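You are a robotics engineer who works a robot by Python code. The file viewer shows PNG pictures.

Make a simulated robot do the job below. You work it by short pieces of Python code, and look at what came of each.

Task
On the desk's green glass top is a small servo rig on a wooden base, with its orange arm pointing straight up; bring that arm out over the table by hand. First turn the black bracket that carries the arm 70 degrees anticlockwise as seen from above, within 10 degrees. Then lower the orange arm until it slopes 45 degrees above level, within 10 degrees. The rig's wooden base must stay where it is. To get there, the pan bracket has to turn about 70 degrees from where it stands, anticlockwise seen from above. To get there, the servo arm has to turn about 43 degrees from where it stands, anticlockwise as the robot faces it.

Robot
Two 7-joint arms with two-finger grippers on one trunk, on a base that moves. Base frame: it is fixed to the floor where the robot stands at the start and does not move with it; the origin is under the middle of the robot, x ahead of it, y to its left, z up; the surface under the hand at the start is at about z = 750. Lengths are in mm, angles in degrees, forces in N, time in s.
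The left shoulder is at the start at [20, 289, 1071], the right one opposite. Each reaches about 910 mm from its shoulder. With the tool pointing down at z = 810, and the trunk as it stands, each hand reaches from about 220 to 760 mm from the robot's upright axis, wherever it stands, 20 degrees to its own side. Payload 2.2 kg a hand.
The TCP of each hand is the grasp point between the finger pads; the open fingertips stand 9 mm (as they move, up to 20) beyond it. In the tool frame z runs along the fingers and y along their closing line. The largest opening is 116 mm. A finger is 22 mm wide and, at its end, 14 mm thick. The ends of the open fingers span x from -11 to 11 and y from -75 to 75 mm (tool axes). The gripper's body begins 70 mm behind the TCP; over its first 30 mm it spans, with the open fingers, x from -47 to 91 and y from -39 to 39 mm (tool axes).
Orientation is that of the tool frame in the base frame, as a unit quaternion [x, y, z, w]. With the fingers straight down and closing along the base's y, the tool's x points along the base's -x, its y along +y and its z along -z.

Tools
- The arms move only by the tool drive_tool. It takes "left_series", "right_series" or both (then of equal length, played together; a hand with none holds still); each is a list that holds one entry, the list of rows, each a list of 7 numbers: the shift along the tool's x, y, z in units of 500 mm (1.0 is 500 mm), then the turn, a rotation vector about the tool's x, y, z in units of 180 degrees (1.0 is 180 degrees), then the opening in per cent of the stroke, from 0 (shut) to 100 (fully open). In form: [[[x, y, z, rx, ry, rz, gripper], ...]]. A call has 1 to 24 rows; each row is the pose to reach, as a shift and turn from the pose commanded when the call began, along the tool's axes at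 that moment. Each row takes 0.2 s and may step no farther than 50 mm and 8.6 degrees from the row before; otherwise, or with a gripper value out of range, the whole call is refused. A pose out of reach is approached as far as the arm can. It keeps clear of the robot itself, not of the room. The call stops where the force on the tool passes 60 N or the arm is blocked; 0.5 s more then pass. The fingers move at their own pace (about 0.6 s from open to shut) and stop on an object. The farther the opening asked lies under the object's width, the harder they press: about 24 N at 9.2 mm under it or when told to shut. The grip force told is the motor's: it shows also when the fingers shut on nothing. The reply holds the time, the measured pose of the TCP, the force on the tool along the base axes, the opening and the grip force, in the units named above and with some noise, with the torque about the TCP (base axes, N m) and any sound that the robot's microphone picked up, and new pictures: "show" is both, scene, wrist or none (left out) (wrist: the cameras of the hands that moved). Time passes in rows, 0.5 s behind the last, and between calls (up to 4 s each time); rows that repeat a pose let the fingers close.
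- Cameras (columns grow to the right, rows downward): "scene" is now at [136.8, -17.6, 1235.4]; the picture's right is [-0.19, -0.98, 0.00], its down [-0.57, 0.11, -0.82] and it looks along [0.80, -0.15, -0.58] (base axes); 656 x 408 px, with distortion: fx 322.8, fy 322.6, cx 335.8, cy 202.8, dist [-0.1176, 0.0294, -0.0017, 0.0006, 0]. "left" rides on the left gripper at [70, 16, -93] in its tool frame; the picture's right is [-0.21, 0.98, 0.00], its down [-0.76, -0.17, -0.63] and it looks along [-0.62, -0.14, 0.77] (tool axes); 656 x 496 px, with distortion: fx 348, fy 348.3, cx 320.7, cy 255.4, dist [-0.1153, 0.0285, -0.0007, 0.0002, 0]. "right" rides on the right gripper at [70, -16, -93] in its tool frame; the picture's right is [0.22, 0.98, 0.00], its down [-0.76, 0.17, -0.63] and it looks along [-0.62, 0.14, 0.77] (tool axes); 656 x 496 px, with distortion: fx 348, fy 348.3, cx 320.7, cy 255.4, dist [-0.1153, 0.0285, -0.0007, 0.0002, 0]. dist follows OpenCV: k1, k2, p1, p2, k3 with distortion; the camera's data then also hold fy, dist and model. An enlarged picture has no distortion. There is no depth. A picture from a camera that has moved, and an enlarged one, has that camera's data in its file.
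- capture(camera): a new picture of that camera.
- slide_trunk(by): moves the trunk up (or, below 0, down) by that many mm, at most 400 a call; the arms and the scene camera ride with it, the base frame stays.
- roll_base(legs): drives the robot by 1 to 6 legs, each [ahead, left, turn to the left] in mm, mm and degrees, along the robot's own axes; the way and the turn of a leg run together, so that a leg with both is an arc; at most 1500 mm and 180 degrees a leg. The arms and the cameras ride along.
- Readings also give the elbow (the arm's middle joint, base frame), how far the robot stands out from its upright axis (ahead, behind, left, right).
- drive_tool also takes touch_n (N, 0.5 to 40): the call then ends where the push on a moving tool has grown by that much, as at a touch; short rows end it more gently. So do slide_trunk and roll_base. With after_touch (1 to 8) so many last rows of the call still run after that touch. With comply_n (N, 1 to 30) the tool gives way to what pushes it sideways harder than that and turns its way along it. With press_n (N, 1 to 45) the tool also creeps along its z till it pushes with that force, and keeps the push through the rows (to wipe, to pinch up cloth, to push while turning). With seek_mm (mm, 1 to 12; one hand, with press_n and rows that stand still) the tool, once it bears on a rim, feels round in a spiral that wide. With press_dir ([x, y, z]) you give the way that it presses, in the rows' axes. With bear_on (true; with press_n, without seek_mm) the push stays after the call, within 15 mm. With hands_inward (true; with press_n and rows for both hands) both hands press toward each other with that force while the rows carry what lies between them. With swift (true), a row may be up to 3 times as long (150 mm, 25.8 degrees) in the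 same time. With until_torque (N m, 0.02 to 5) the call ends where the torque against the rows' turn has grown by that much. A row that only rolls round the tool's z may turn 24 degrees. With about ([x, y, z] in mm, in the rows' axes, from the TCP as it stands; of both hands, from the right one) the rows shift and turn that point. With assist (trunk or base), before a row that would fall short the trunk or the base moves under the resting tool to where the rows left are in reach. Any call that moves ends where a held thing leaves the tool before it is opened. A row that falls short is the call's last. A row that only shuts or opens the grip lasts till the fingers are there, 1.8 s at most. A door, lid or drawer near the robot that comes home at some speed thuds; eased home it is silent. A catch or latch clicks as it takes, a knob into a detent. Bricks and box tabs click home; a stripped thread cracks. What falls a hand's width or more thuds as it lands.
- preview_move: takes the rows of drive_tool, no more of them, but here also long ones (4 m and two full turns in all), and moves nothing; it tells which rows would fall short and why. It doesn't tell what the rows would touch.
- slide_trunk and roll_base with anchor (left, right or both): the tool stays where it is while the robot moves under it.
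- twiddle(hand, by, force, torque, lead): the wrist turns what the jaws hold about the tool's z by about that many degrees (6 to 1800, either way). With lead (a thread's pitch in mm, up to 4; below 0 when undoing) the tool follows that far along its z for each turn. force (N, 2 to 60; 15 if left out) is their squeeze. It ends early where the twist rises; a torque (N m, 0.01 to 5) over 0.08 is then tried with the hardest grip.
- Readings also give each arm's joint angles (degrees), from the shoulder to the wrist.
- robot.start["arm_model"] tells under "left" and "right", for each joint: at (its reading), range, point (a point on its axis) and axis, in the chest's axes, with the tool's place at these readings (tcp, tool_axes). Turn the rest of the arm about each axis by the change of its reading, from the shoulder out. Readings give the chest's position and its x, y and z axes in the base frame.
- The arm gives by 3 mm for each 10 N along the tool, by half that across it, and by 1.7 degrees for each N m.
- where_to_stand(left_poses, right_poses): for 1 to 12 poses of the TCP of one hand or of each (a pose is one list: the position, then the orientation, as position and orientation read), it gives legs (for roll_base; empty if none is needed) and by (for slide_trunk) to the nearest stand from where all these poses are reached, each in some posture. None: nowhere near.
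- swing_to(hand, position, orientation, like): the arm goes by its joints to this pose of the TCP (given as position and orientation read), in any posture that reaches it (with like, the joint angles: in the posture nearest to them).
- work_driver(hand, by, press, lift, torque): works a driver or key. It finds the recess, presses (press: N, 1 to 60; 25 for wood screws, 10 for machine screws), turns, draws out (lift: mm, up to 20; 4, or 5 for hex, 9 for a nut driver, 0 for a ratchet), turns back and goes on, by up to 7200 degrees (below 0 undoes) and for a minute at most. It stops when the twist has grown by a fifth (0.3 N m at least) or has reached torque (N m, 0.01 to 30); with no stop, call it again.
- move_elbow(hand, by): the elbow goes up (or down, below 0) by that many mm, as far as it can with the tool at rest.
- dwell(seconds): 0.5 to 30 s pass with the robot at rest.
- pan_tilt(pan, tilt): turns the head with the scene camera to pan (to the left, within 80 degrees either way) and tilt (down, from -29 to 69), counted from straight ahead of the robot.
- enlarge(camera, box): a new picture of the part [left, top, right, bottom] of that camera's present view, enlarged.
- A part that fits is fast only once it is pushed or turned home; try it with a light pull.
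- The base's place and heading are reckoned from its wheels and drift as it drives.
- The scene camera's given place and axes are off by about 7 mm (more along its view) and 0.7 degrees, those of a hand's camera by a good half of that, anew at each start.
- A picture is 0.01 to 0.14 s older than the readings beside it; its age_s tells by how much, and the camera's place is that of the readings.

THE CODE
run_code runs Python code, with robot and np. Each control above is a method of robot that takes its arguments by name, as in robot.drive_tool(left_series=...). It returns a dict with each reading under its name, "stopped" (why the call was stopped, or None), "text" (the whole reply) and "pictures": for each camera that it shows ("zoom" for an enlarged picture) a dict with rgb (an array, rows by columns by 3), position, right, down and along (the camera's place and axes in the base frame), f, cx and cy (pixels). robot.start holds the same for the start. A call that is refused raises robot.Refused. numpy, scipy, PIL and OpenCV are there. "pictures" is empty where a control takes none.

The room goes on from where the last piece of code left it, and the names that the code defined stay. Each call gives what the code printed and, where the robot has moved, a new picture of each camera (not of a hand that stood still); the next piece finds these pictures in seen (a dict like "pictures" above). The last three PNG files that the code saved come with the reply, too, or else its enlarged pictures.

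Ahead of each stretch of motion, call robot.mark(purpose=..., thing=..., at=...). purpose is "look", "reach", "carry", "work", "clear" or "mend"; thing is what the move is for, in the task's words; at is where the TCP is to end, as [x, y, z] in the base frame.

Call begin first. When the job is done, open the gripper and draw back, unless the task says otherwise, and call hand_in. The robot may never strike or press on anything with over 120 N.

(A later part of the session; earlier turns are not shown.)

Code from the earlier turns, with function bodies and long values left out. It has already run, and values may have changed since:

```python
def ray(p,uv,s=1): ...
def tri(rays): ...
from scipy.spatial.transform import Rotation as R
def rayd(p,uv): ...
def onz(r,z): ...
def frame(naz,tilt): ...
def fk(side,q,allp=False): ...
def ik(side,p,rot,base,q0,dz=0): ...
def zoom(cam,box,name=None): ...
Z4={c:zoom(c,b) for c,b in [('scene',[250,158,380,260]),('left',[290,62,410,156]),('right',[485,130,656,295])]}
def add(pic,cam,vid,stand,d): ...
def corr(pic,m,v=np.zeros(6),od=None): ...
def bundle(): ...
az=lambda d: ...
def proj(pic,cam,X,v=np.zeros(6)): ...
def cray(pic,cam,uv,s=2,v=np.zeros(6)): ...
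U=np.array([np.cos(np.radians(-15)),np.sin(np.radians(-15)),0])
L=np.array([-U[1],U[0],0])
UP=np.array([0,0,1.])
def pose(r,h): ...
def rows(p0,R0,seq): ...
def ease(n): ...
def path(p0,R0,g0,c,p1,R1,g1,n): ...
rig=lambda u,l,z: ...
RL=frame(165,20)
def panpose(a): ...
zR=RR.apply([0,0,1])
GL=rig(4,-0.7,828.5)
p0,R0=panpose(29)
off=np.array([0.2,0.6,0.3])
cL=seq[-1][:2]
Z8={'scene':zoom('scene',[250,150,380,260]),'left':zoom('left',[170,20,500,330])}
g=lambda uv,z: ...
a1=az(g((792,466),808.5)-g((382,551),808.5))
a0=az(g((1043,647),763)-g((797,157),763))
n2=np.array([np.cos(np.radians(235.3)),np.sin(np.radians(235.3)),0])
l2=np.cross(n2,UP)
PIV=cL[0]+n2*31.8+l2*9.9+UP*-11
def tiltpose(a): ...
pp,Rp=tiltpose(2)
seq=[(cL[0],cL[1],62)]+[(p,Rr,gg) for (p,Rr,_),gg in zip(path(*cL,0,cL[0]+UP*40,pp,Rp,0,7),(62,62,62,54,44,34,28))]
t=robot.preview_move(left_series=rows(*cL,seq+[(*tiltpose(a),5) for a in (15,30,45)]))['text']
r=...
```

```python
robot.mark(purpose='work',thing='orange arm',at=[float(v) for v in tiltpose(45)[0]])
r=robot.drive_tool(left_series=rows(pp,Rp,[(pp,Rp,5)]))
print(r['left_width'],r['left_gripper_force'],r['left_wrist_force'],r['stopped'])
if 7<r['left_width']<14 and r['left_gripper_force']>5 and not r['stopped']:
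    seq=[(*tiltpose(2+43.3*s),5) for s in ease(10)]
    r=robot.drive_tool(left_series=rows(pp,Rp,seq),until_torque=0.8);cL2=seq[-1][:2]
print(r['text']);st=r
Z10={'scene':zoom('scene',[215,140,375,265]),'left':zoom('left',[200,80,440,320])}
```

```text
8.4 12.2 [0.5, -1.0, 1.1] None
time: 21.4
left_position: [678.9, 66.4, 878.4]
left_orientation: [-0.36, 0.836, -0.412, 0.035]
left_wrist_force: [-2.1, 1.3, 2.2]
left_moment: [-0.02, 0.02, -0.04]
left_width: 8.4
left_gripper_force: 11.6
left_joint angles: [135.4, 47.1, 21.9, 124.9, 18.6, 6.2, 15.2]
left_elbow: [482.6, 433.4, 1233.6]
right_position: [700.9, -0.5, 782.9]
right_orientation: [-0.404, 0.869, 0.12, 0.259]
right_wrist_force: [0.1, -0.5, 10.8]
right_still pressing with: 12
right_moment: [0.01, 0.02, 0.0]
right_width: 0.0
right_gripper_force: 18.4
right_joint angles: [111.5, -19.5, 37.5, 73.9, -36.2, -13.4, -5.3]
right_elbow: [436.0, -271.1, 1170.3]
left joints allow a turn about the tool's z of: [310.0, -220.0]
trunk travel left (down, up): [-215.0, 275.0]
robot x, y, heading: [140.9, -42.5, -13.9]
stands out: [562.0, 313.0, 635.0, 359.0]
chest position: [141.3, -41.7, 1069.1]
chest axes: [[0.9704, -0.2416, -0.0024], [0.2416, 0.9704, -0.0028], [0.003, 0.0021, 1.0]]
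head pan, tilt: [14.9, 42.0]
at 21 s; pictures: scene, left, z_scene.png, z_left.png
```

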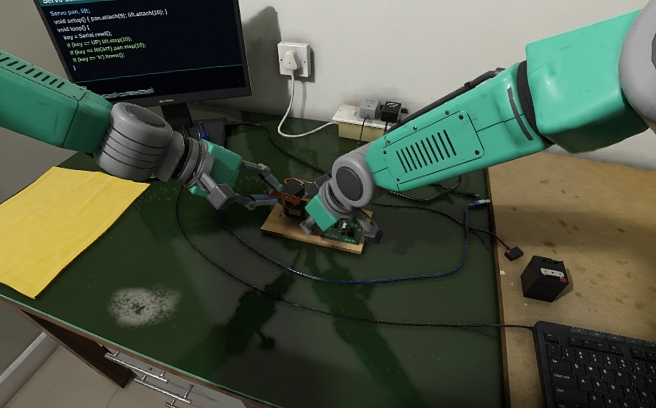

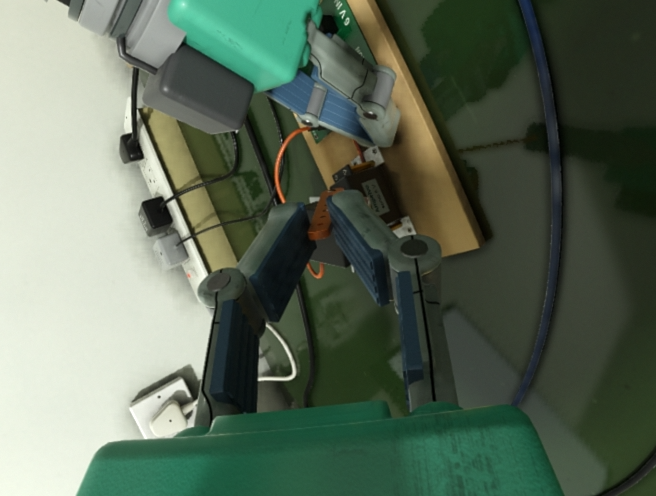

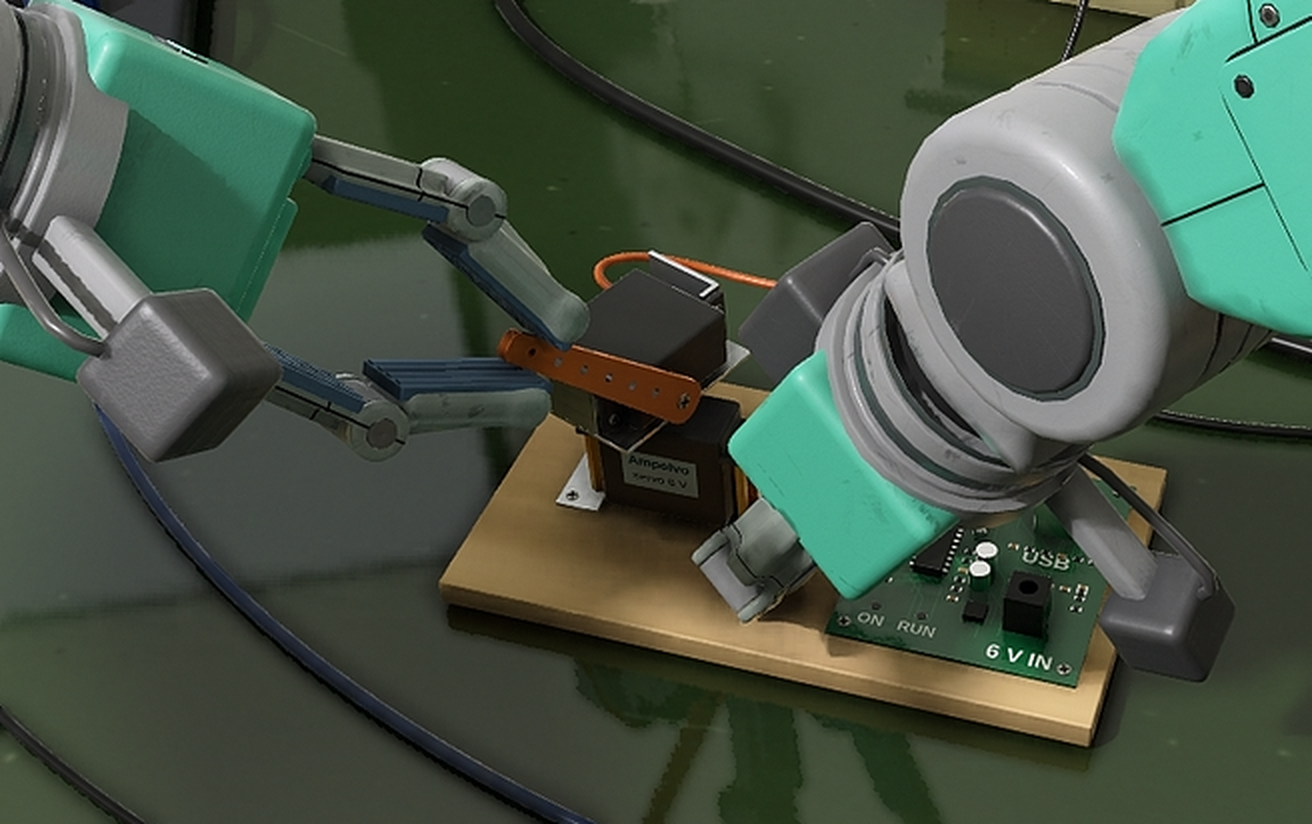

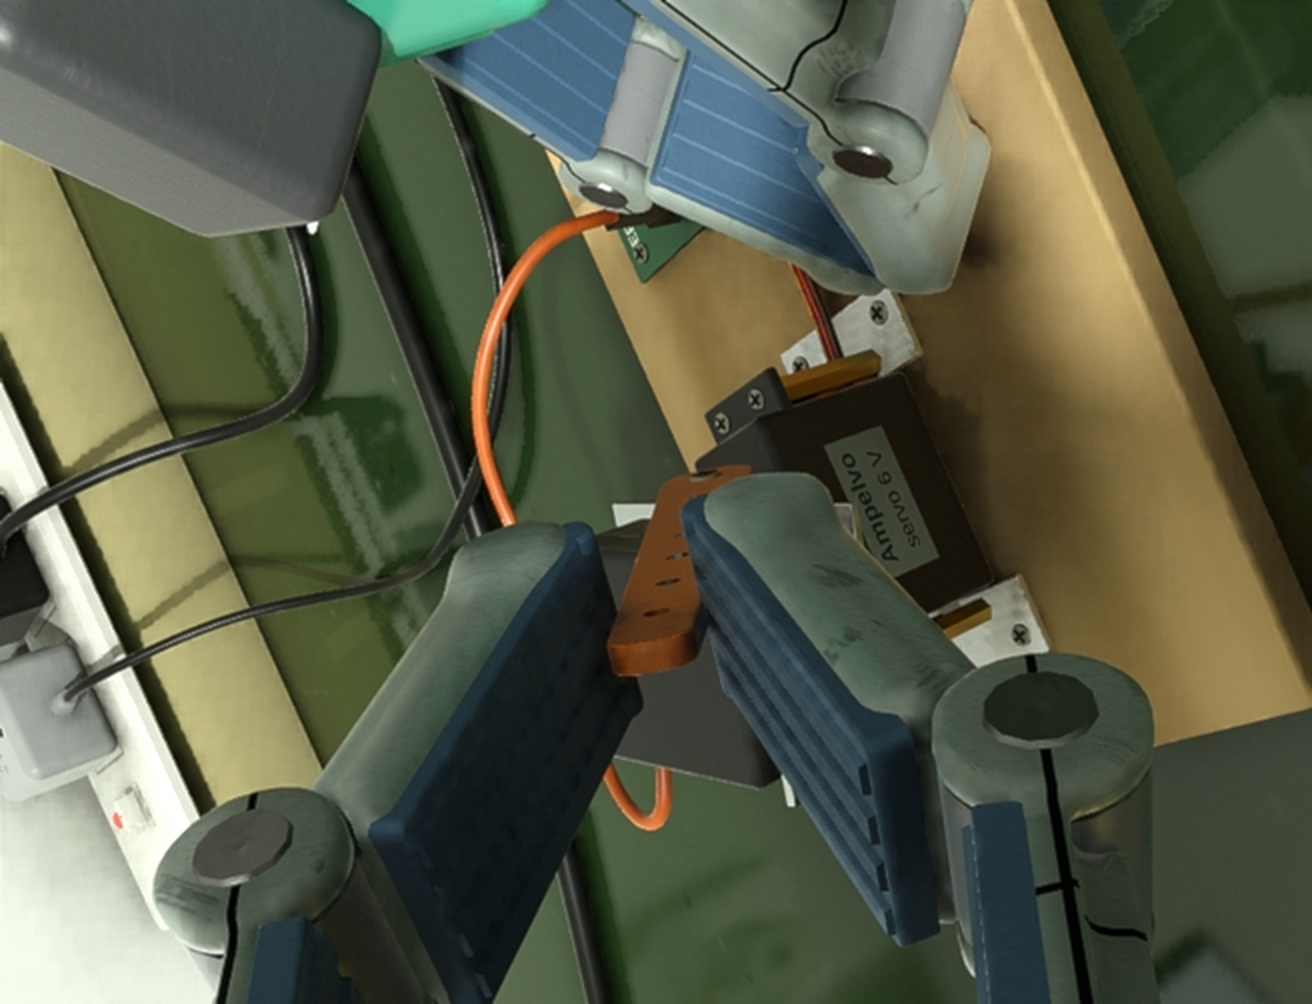

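```python
def onplane(rr,p,n): o,d=rr;return o+d*((p-o)@n)/(d@n)
fp=PIV+n2*2
a=onplane(cray(Z10['scene'],'scene',(684,401)),fp,n2);b=onplane(cray(Z10['scene'],'scene',(531,352)),fp,n2)
sl=np.degrees(np.arctan2((b-a)[2],(b-a)@l2));print('slope',sl,np.linalg.norm(b-a))
if abs(sl-45)<5:
    p0,R0=cL2;zt=R0.apply([0,0,1]);pr,Rr=pose(st,'right')
    eL=p0-zt*75+UP*25;eR=pr-zR*150+np.array([-5,-35,0])
    sL=[(p0,R0,28)]+[(p,q,gg) for (p,q,_),gg in zip(path(p0,R0,0,p0-zt*55,eL,R0,0,7),(32,40,50,65,80,92,100))]
    sR=[(pr,Rr,0)]+[(p,q,gg) for (p,q,_),gg in zip(path(pr,Rr,0,pr+UP*40-zR*30,eR,Rr,0,7),(0,0,0,25,55,80,100))]
    t=robot.preview_move(left_series=rows(p0,R0,sL),right_series=rows(pr,Rr,sR))['text'];print(t)
    if 'every row is in reach' in t:
        robot.mark(purpose='clear',thing='orange arm and wooden base',at=[float(v) for v in eL])
        r=robot.drive_tool(left_series=rows(p0,R0,sL),right_series=rows(pr,Rr,sR));print(r['text']);st=r
        Z11={'scene':zoom('scene',[250,158,380,260]),'right':zoom('right',[180,100,440,320])}
```

```text
slope 45.494019315829746 77.07774245632012
every row is in reach
time: 23.9
left_position: [653.4, 113.8, 953.6]
left_orientation: [-0.361, 0.836, -0.412, 0.033]
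left_wrist_force: [0.0, -0.2, 1.1]
left_moment: [-0.03, 0.01, 0.04]
left_width: 114.4
left_gripper_force: 0.0
left_joint angles: [160.0, 44.9, 4.0, 130.6, 21.3, -4.9, 17.4]
left_elbow: [404.4, 452.8, 1303.2]
right_position: [641.6, -100.5, 901.7]
right_orientation: [-0.404, 0.869, 0.12, 0.259]
right_wrist_force: [0.0, 0.1, 0.4]
right_moment: [0.05, 0.03, 0.01]
right_width: 98.8
right_gripper_force: 0.0
right_joint angles: [131.6, -2.2, 40.7, 100.2, -35.3, -12.9, -7.1]
right_elbow: [373.8, -365.6, 1294.0]
left joints allow a turn about the tool's z of: [280.0, -210.0]
right joints allow a turn about the tool's z of: [180.0, -190.0]
trunk travel left (down, up): [-215.0, 275.0]
robot x, y, heading: [140.9, -42.5, -13.9]
stands out: [569.0, 312.0, 630.0, 353.0]
chest position: [142.8, -42.1, 1069.1]
chest axes: [[0.9704, -0.2416, -0.0035], [0.2416, 0.9704, -0.0023], [0.004, 0.0014, 1.0]]
head pan, tilt: [14.9, 42.0]
at 24 s; pictures: scene, right, left, z_scene.png, z_right.png
```

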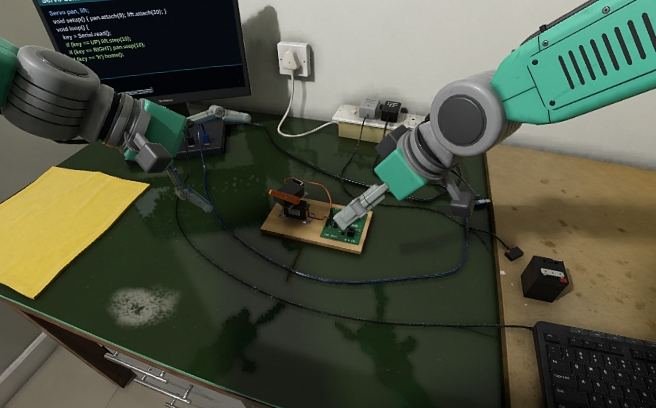

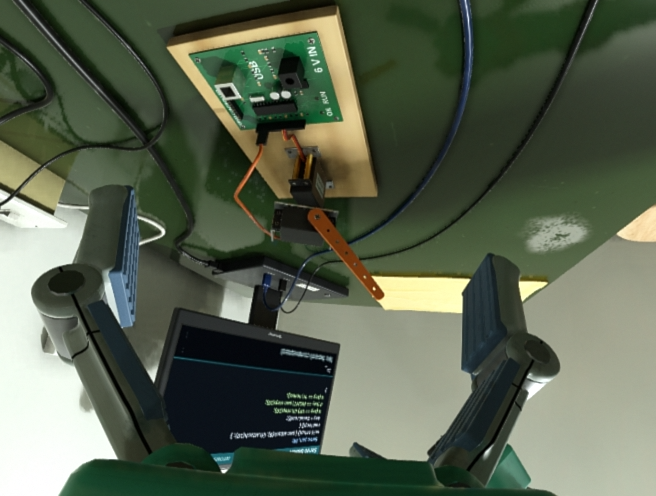

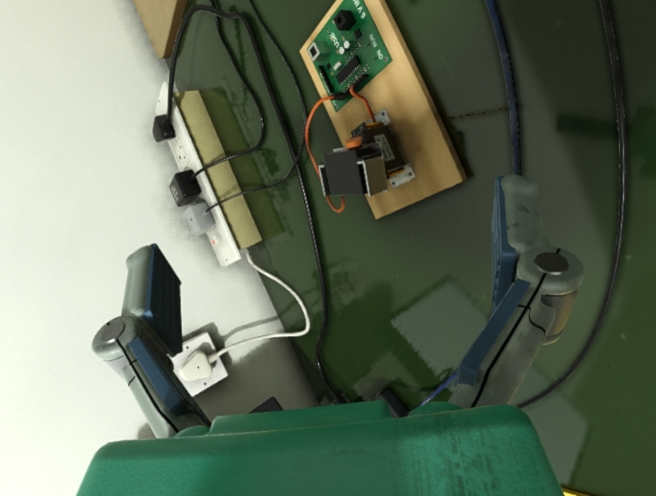

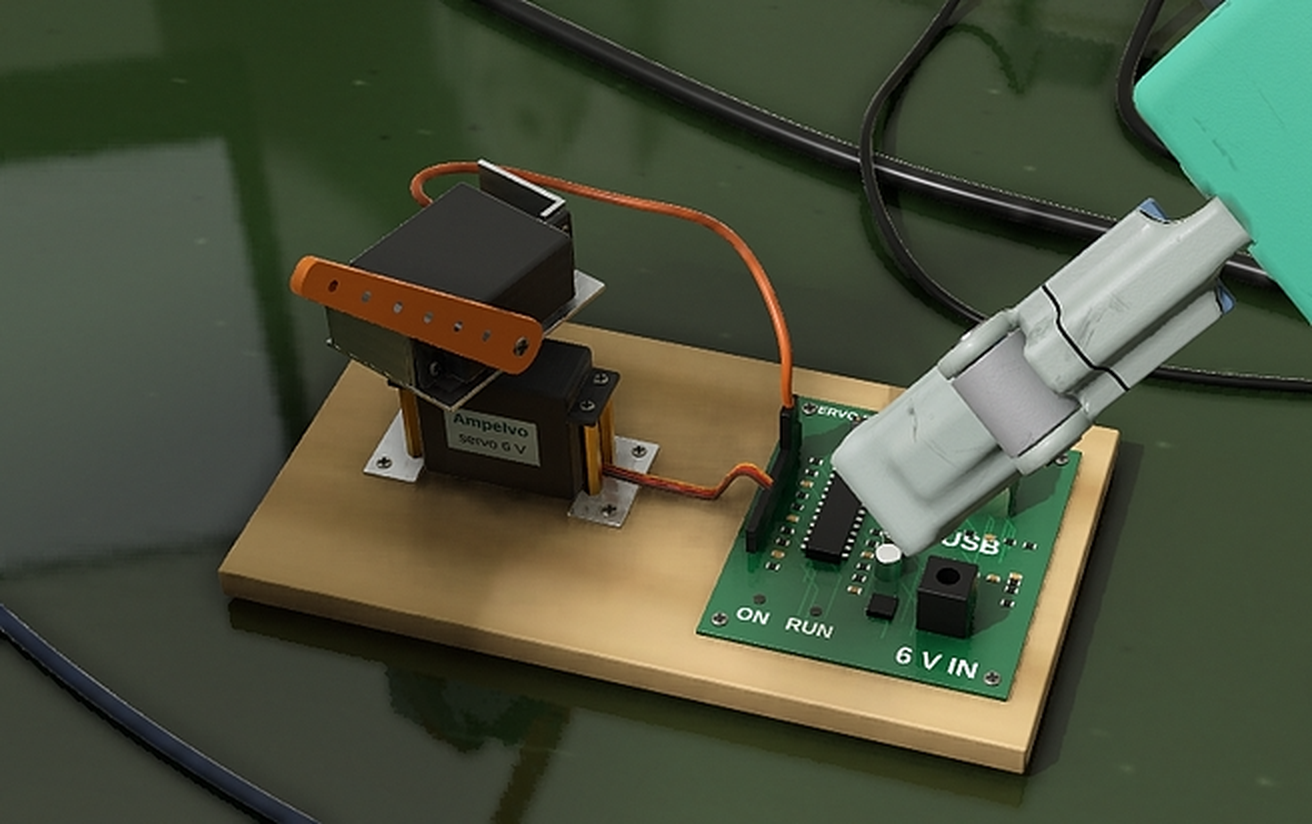

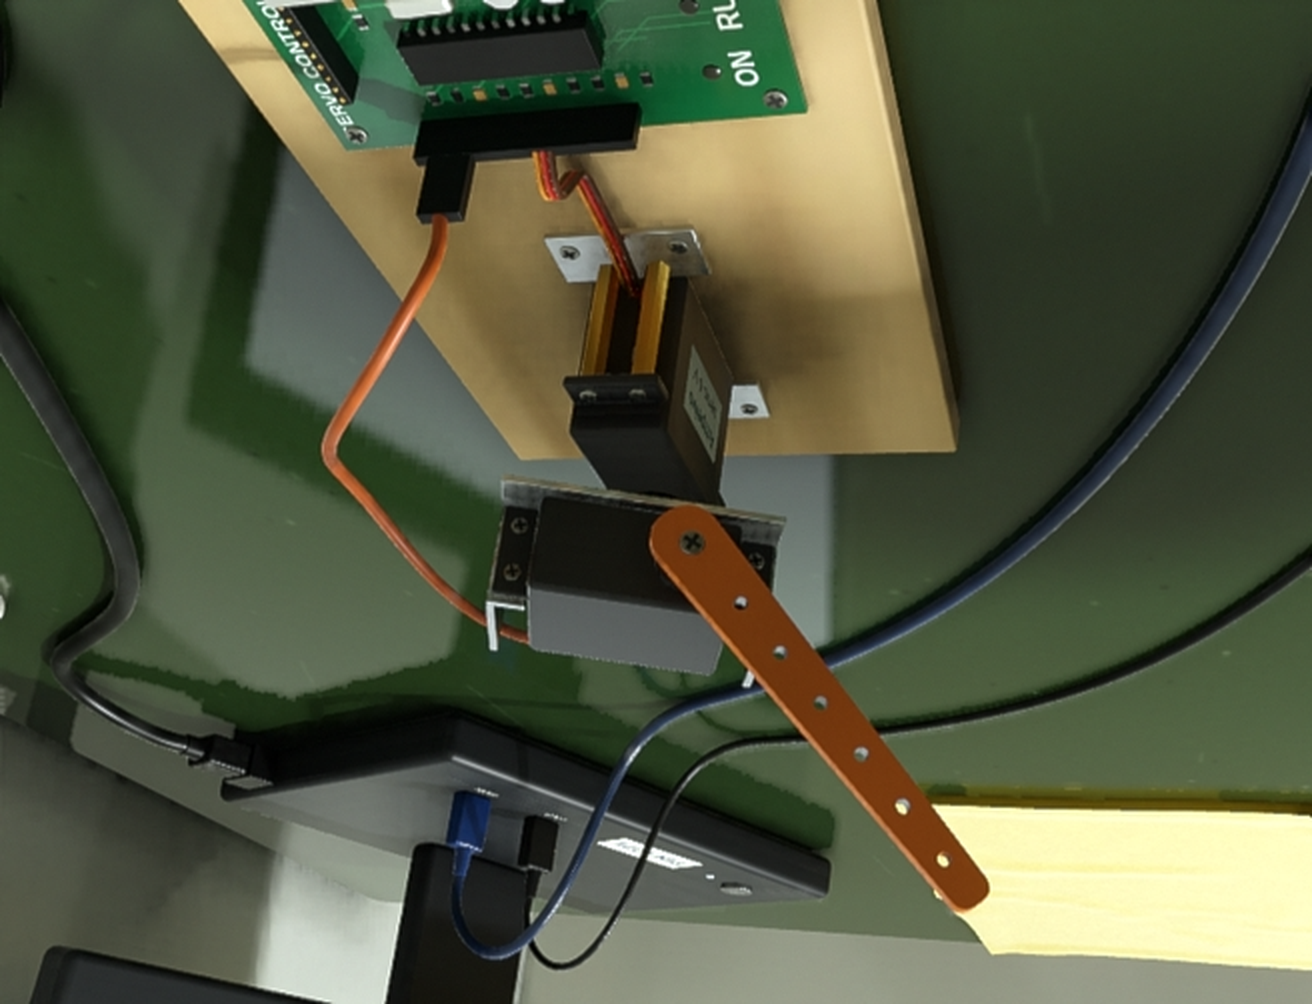

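```python
T2=lambda a,b: tri([cray(Z11['scene'],'scene',a),cray(Z11['right'],'right',b)])
h,e1=T2((521,346),(692,542));t,e2=T2((332,286),(943,860));d=t-h
print('slope',np.degrees(np.arcsin(d[2]/np.linalg.norm(d))),'pan',az(d)-75.2,e1,e2)
a,_=T2((452,406),(786,520));b,_=T2((605,284),(503,479));print('pan by plate',az(a-b)-75.2)
for k,uv,uv0 in [('bFL',(219,571),(211,574)),('bFR',(1027,748),(1020,751)),('bBR',(1119,430),(1112,432))]:
    print(k,(onz(cray(Z11['scene'],'scene',uv),763)-onz(cray(Z4['scene'],'scene',uv0),763)).round(1))
```

```text
slope 45.712824392277845 pan 69.10713492203665 [0.2, 0.2] [0.3, 0.3]
pan by plate 69.58923156621084
bFL [-0.1 -0.1  0. ]
bFR [0.3 0.3 0. ]
bBR [0.2 0.1 0. ]
at 24 s; pictures: none, as the robot has not moved
```

Request:
hand_in()

```text
Handed in.
```

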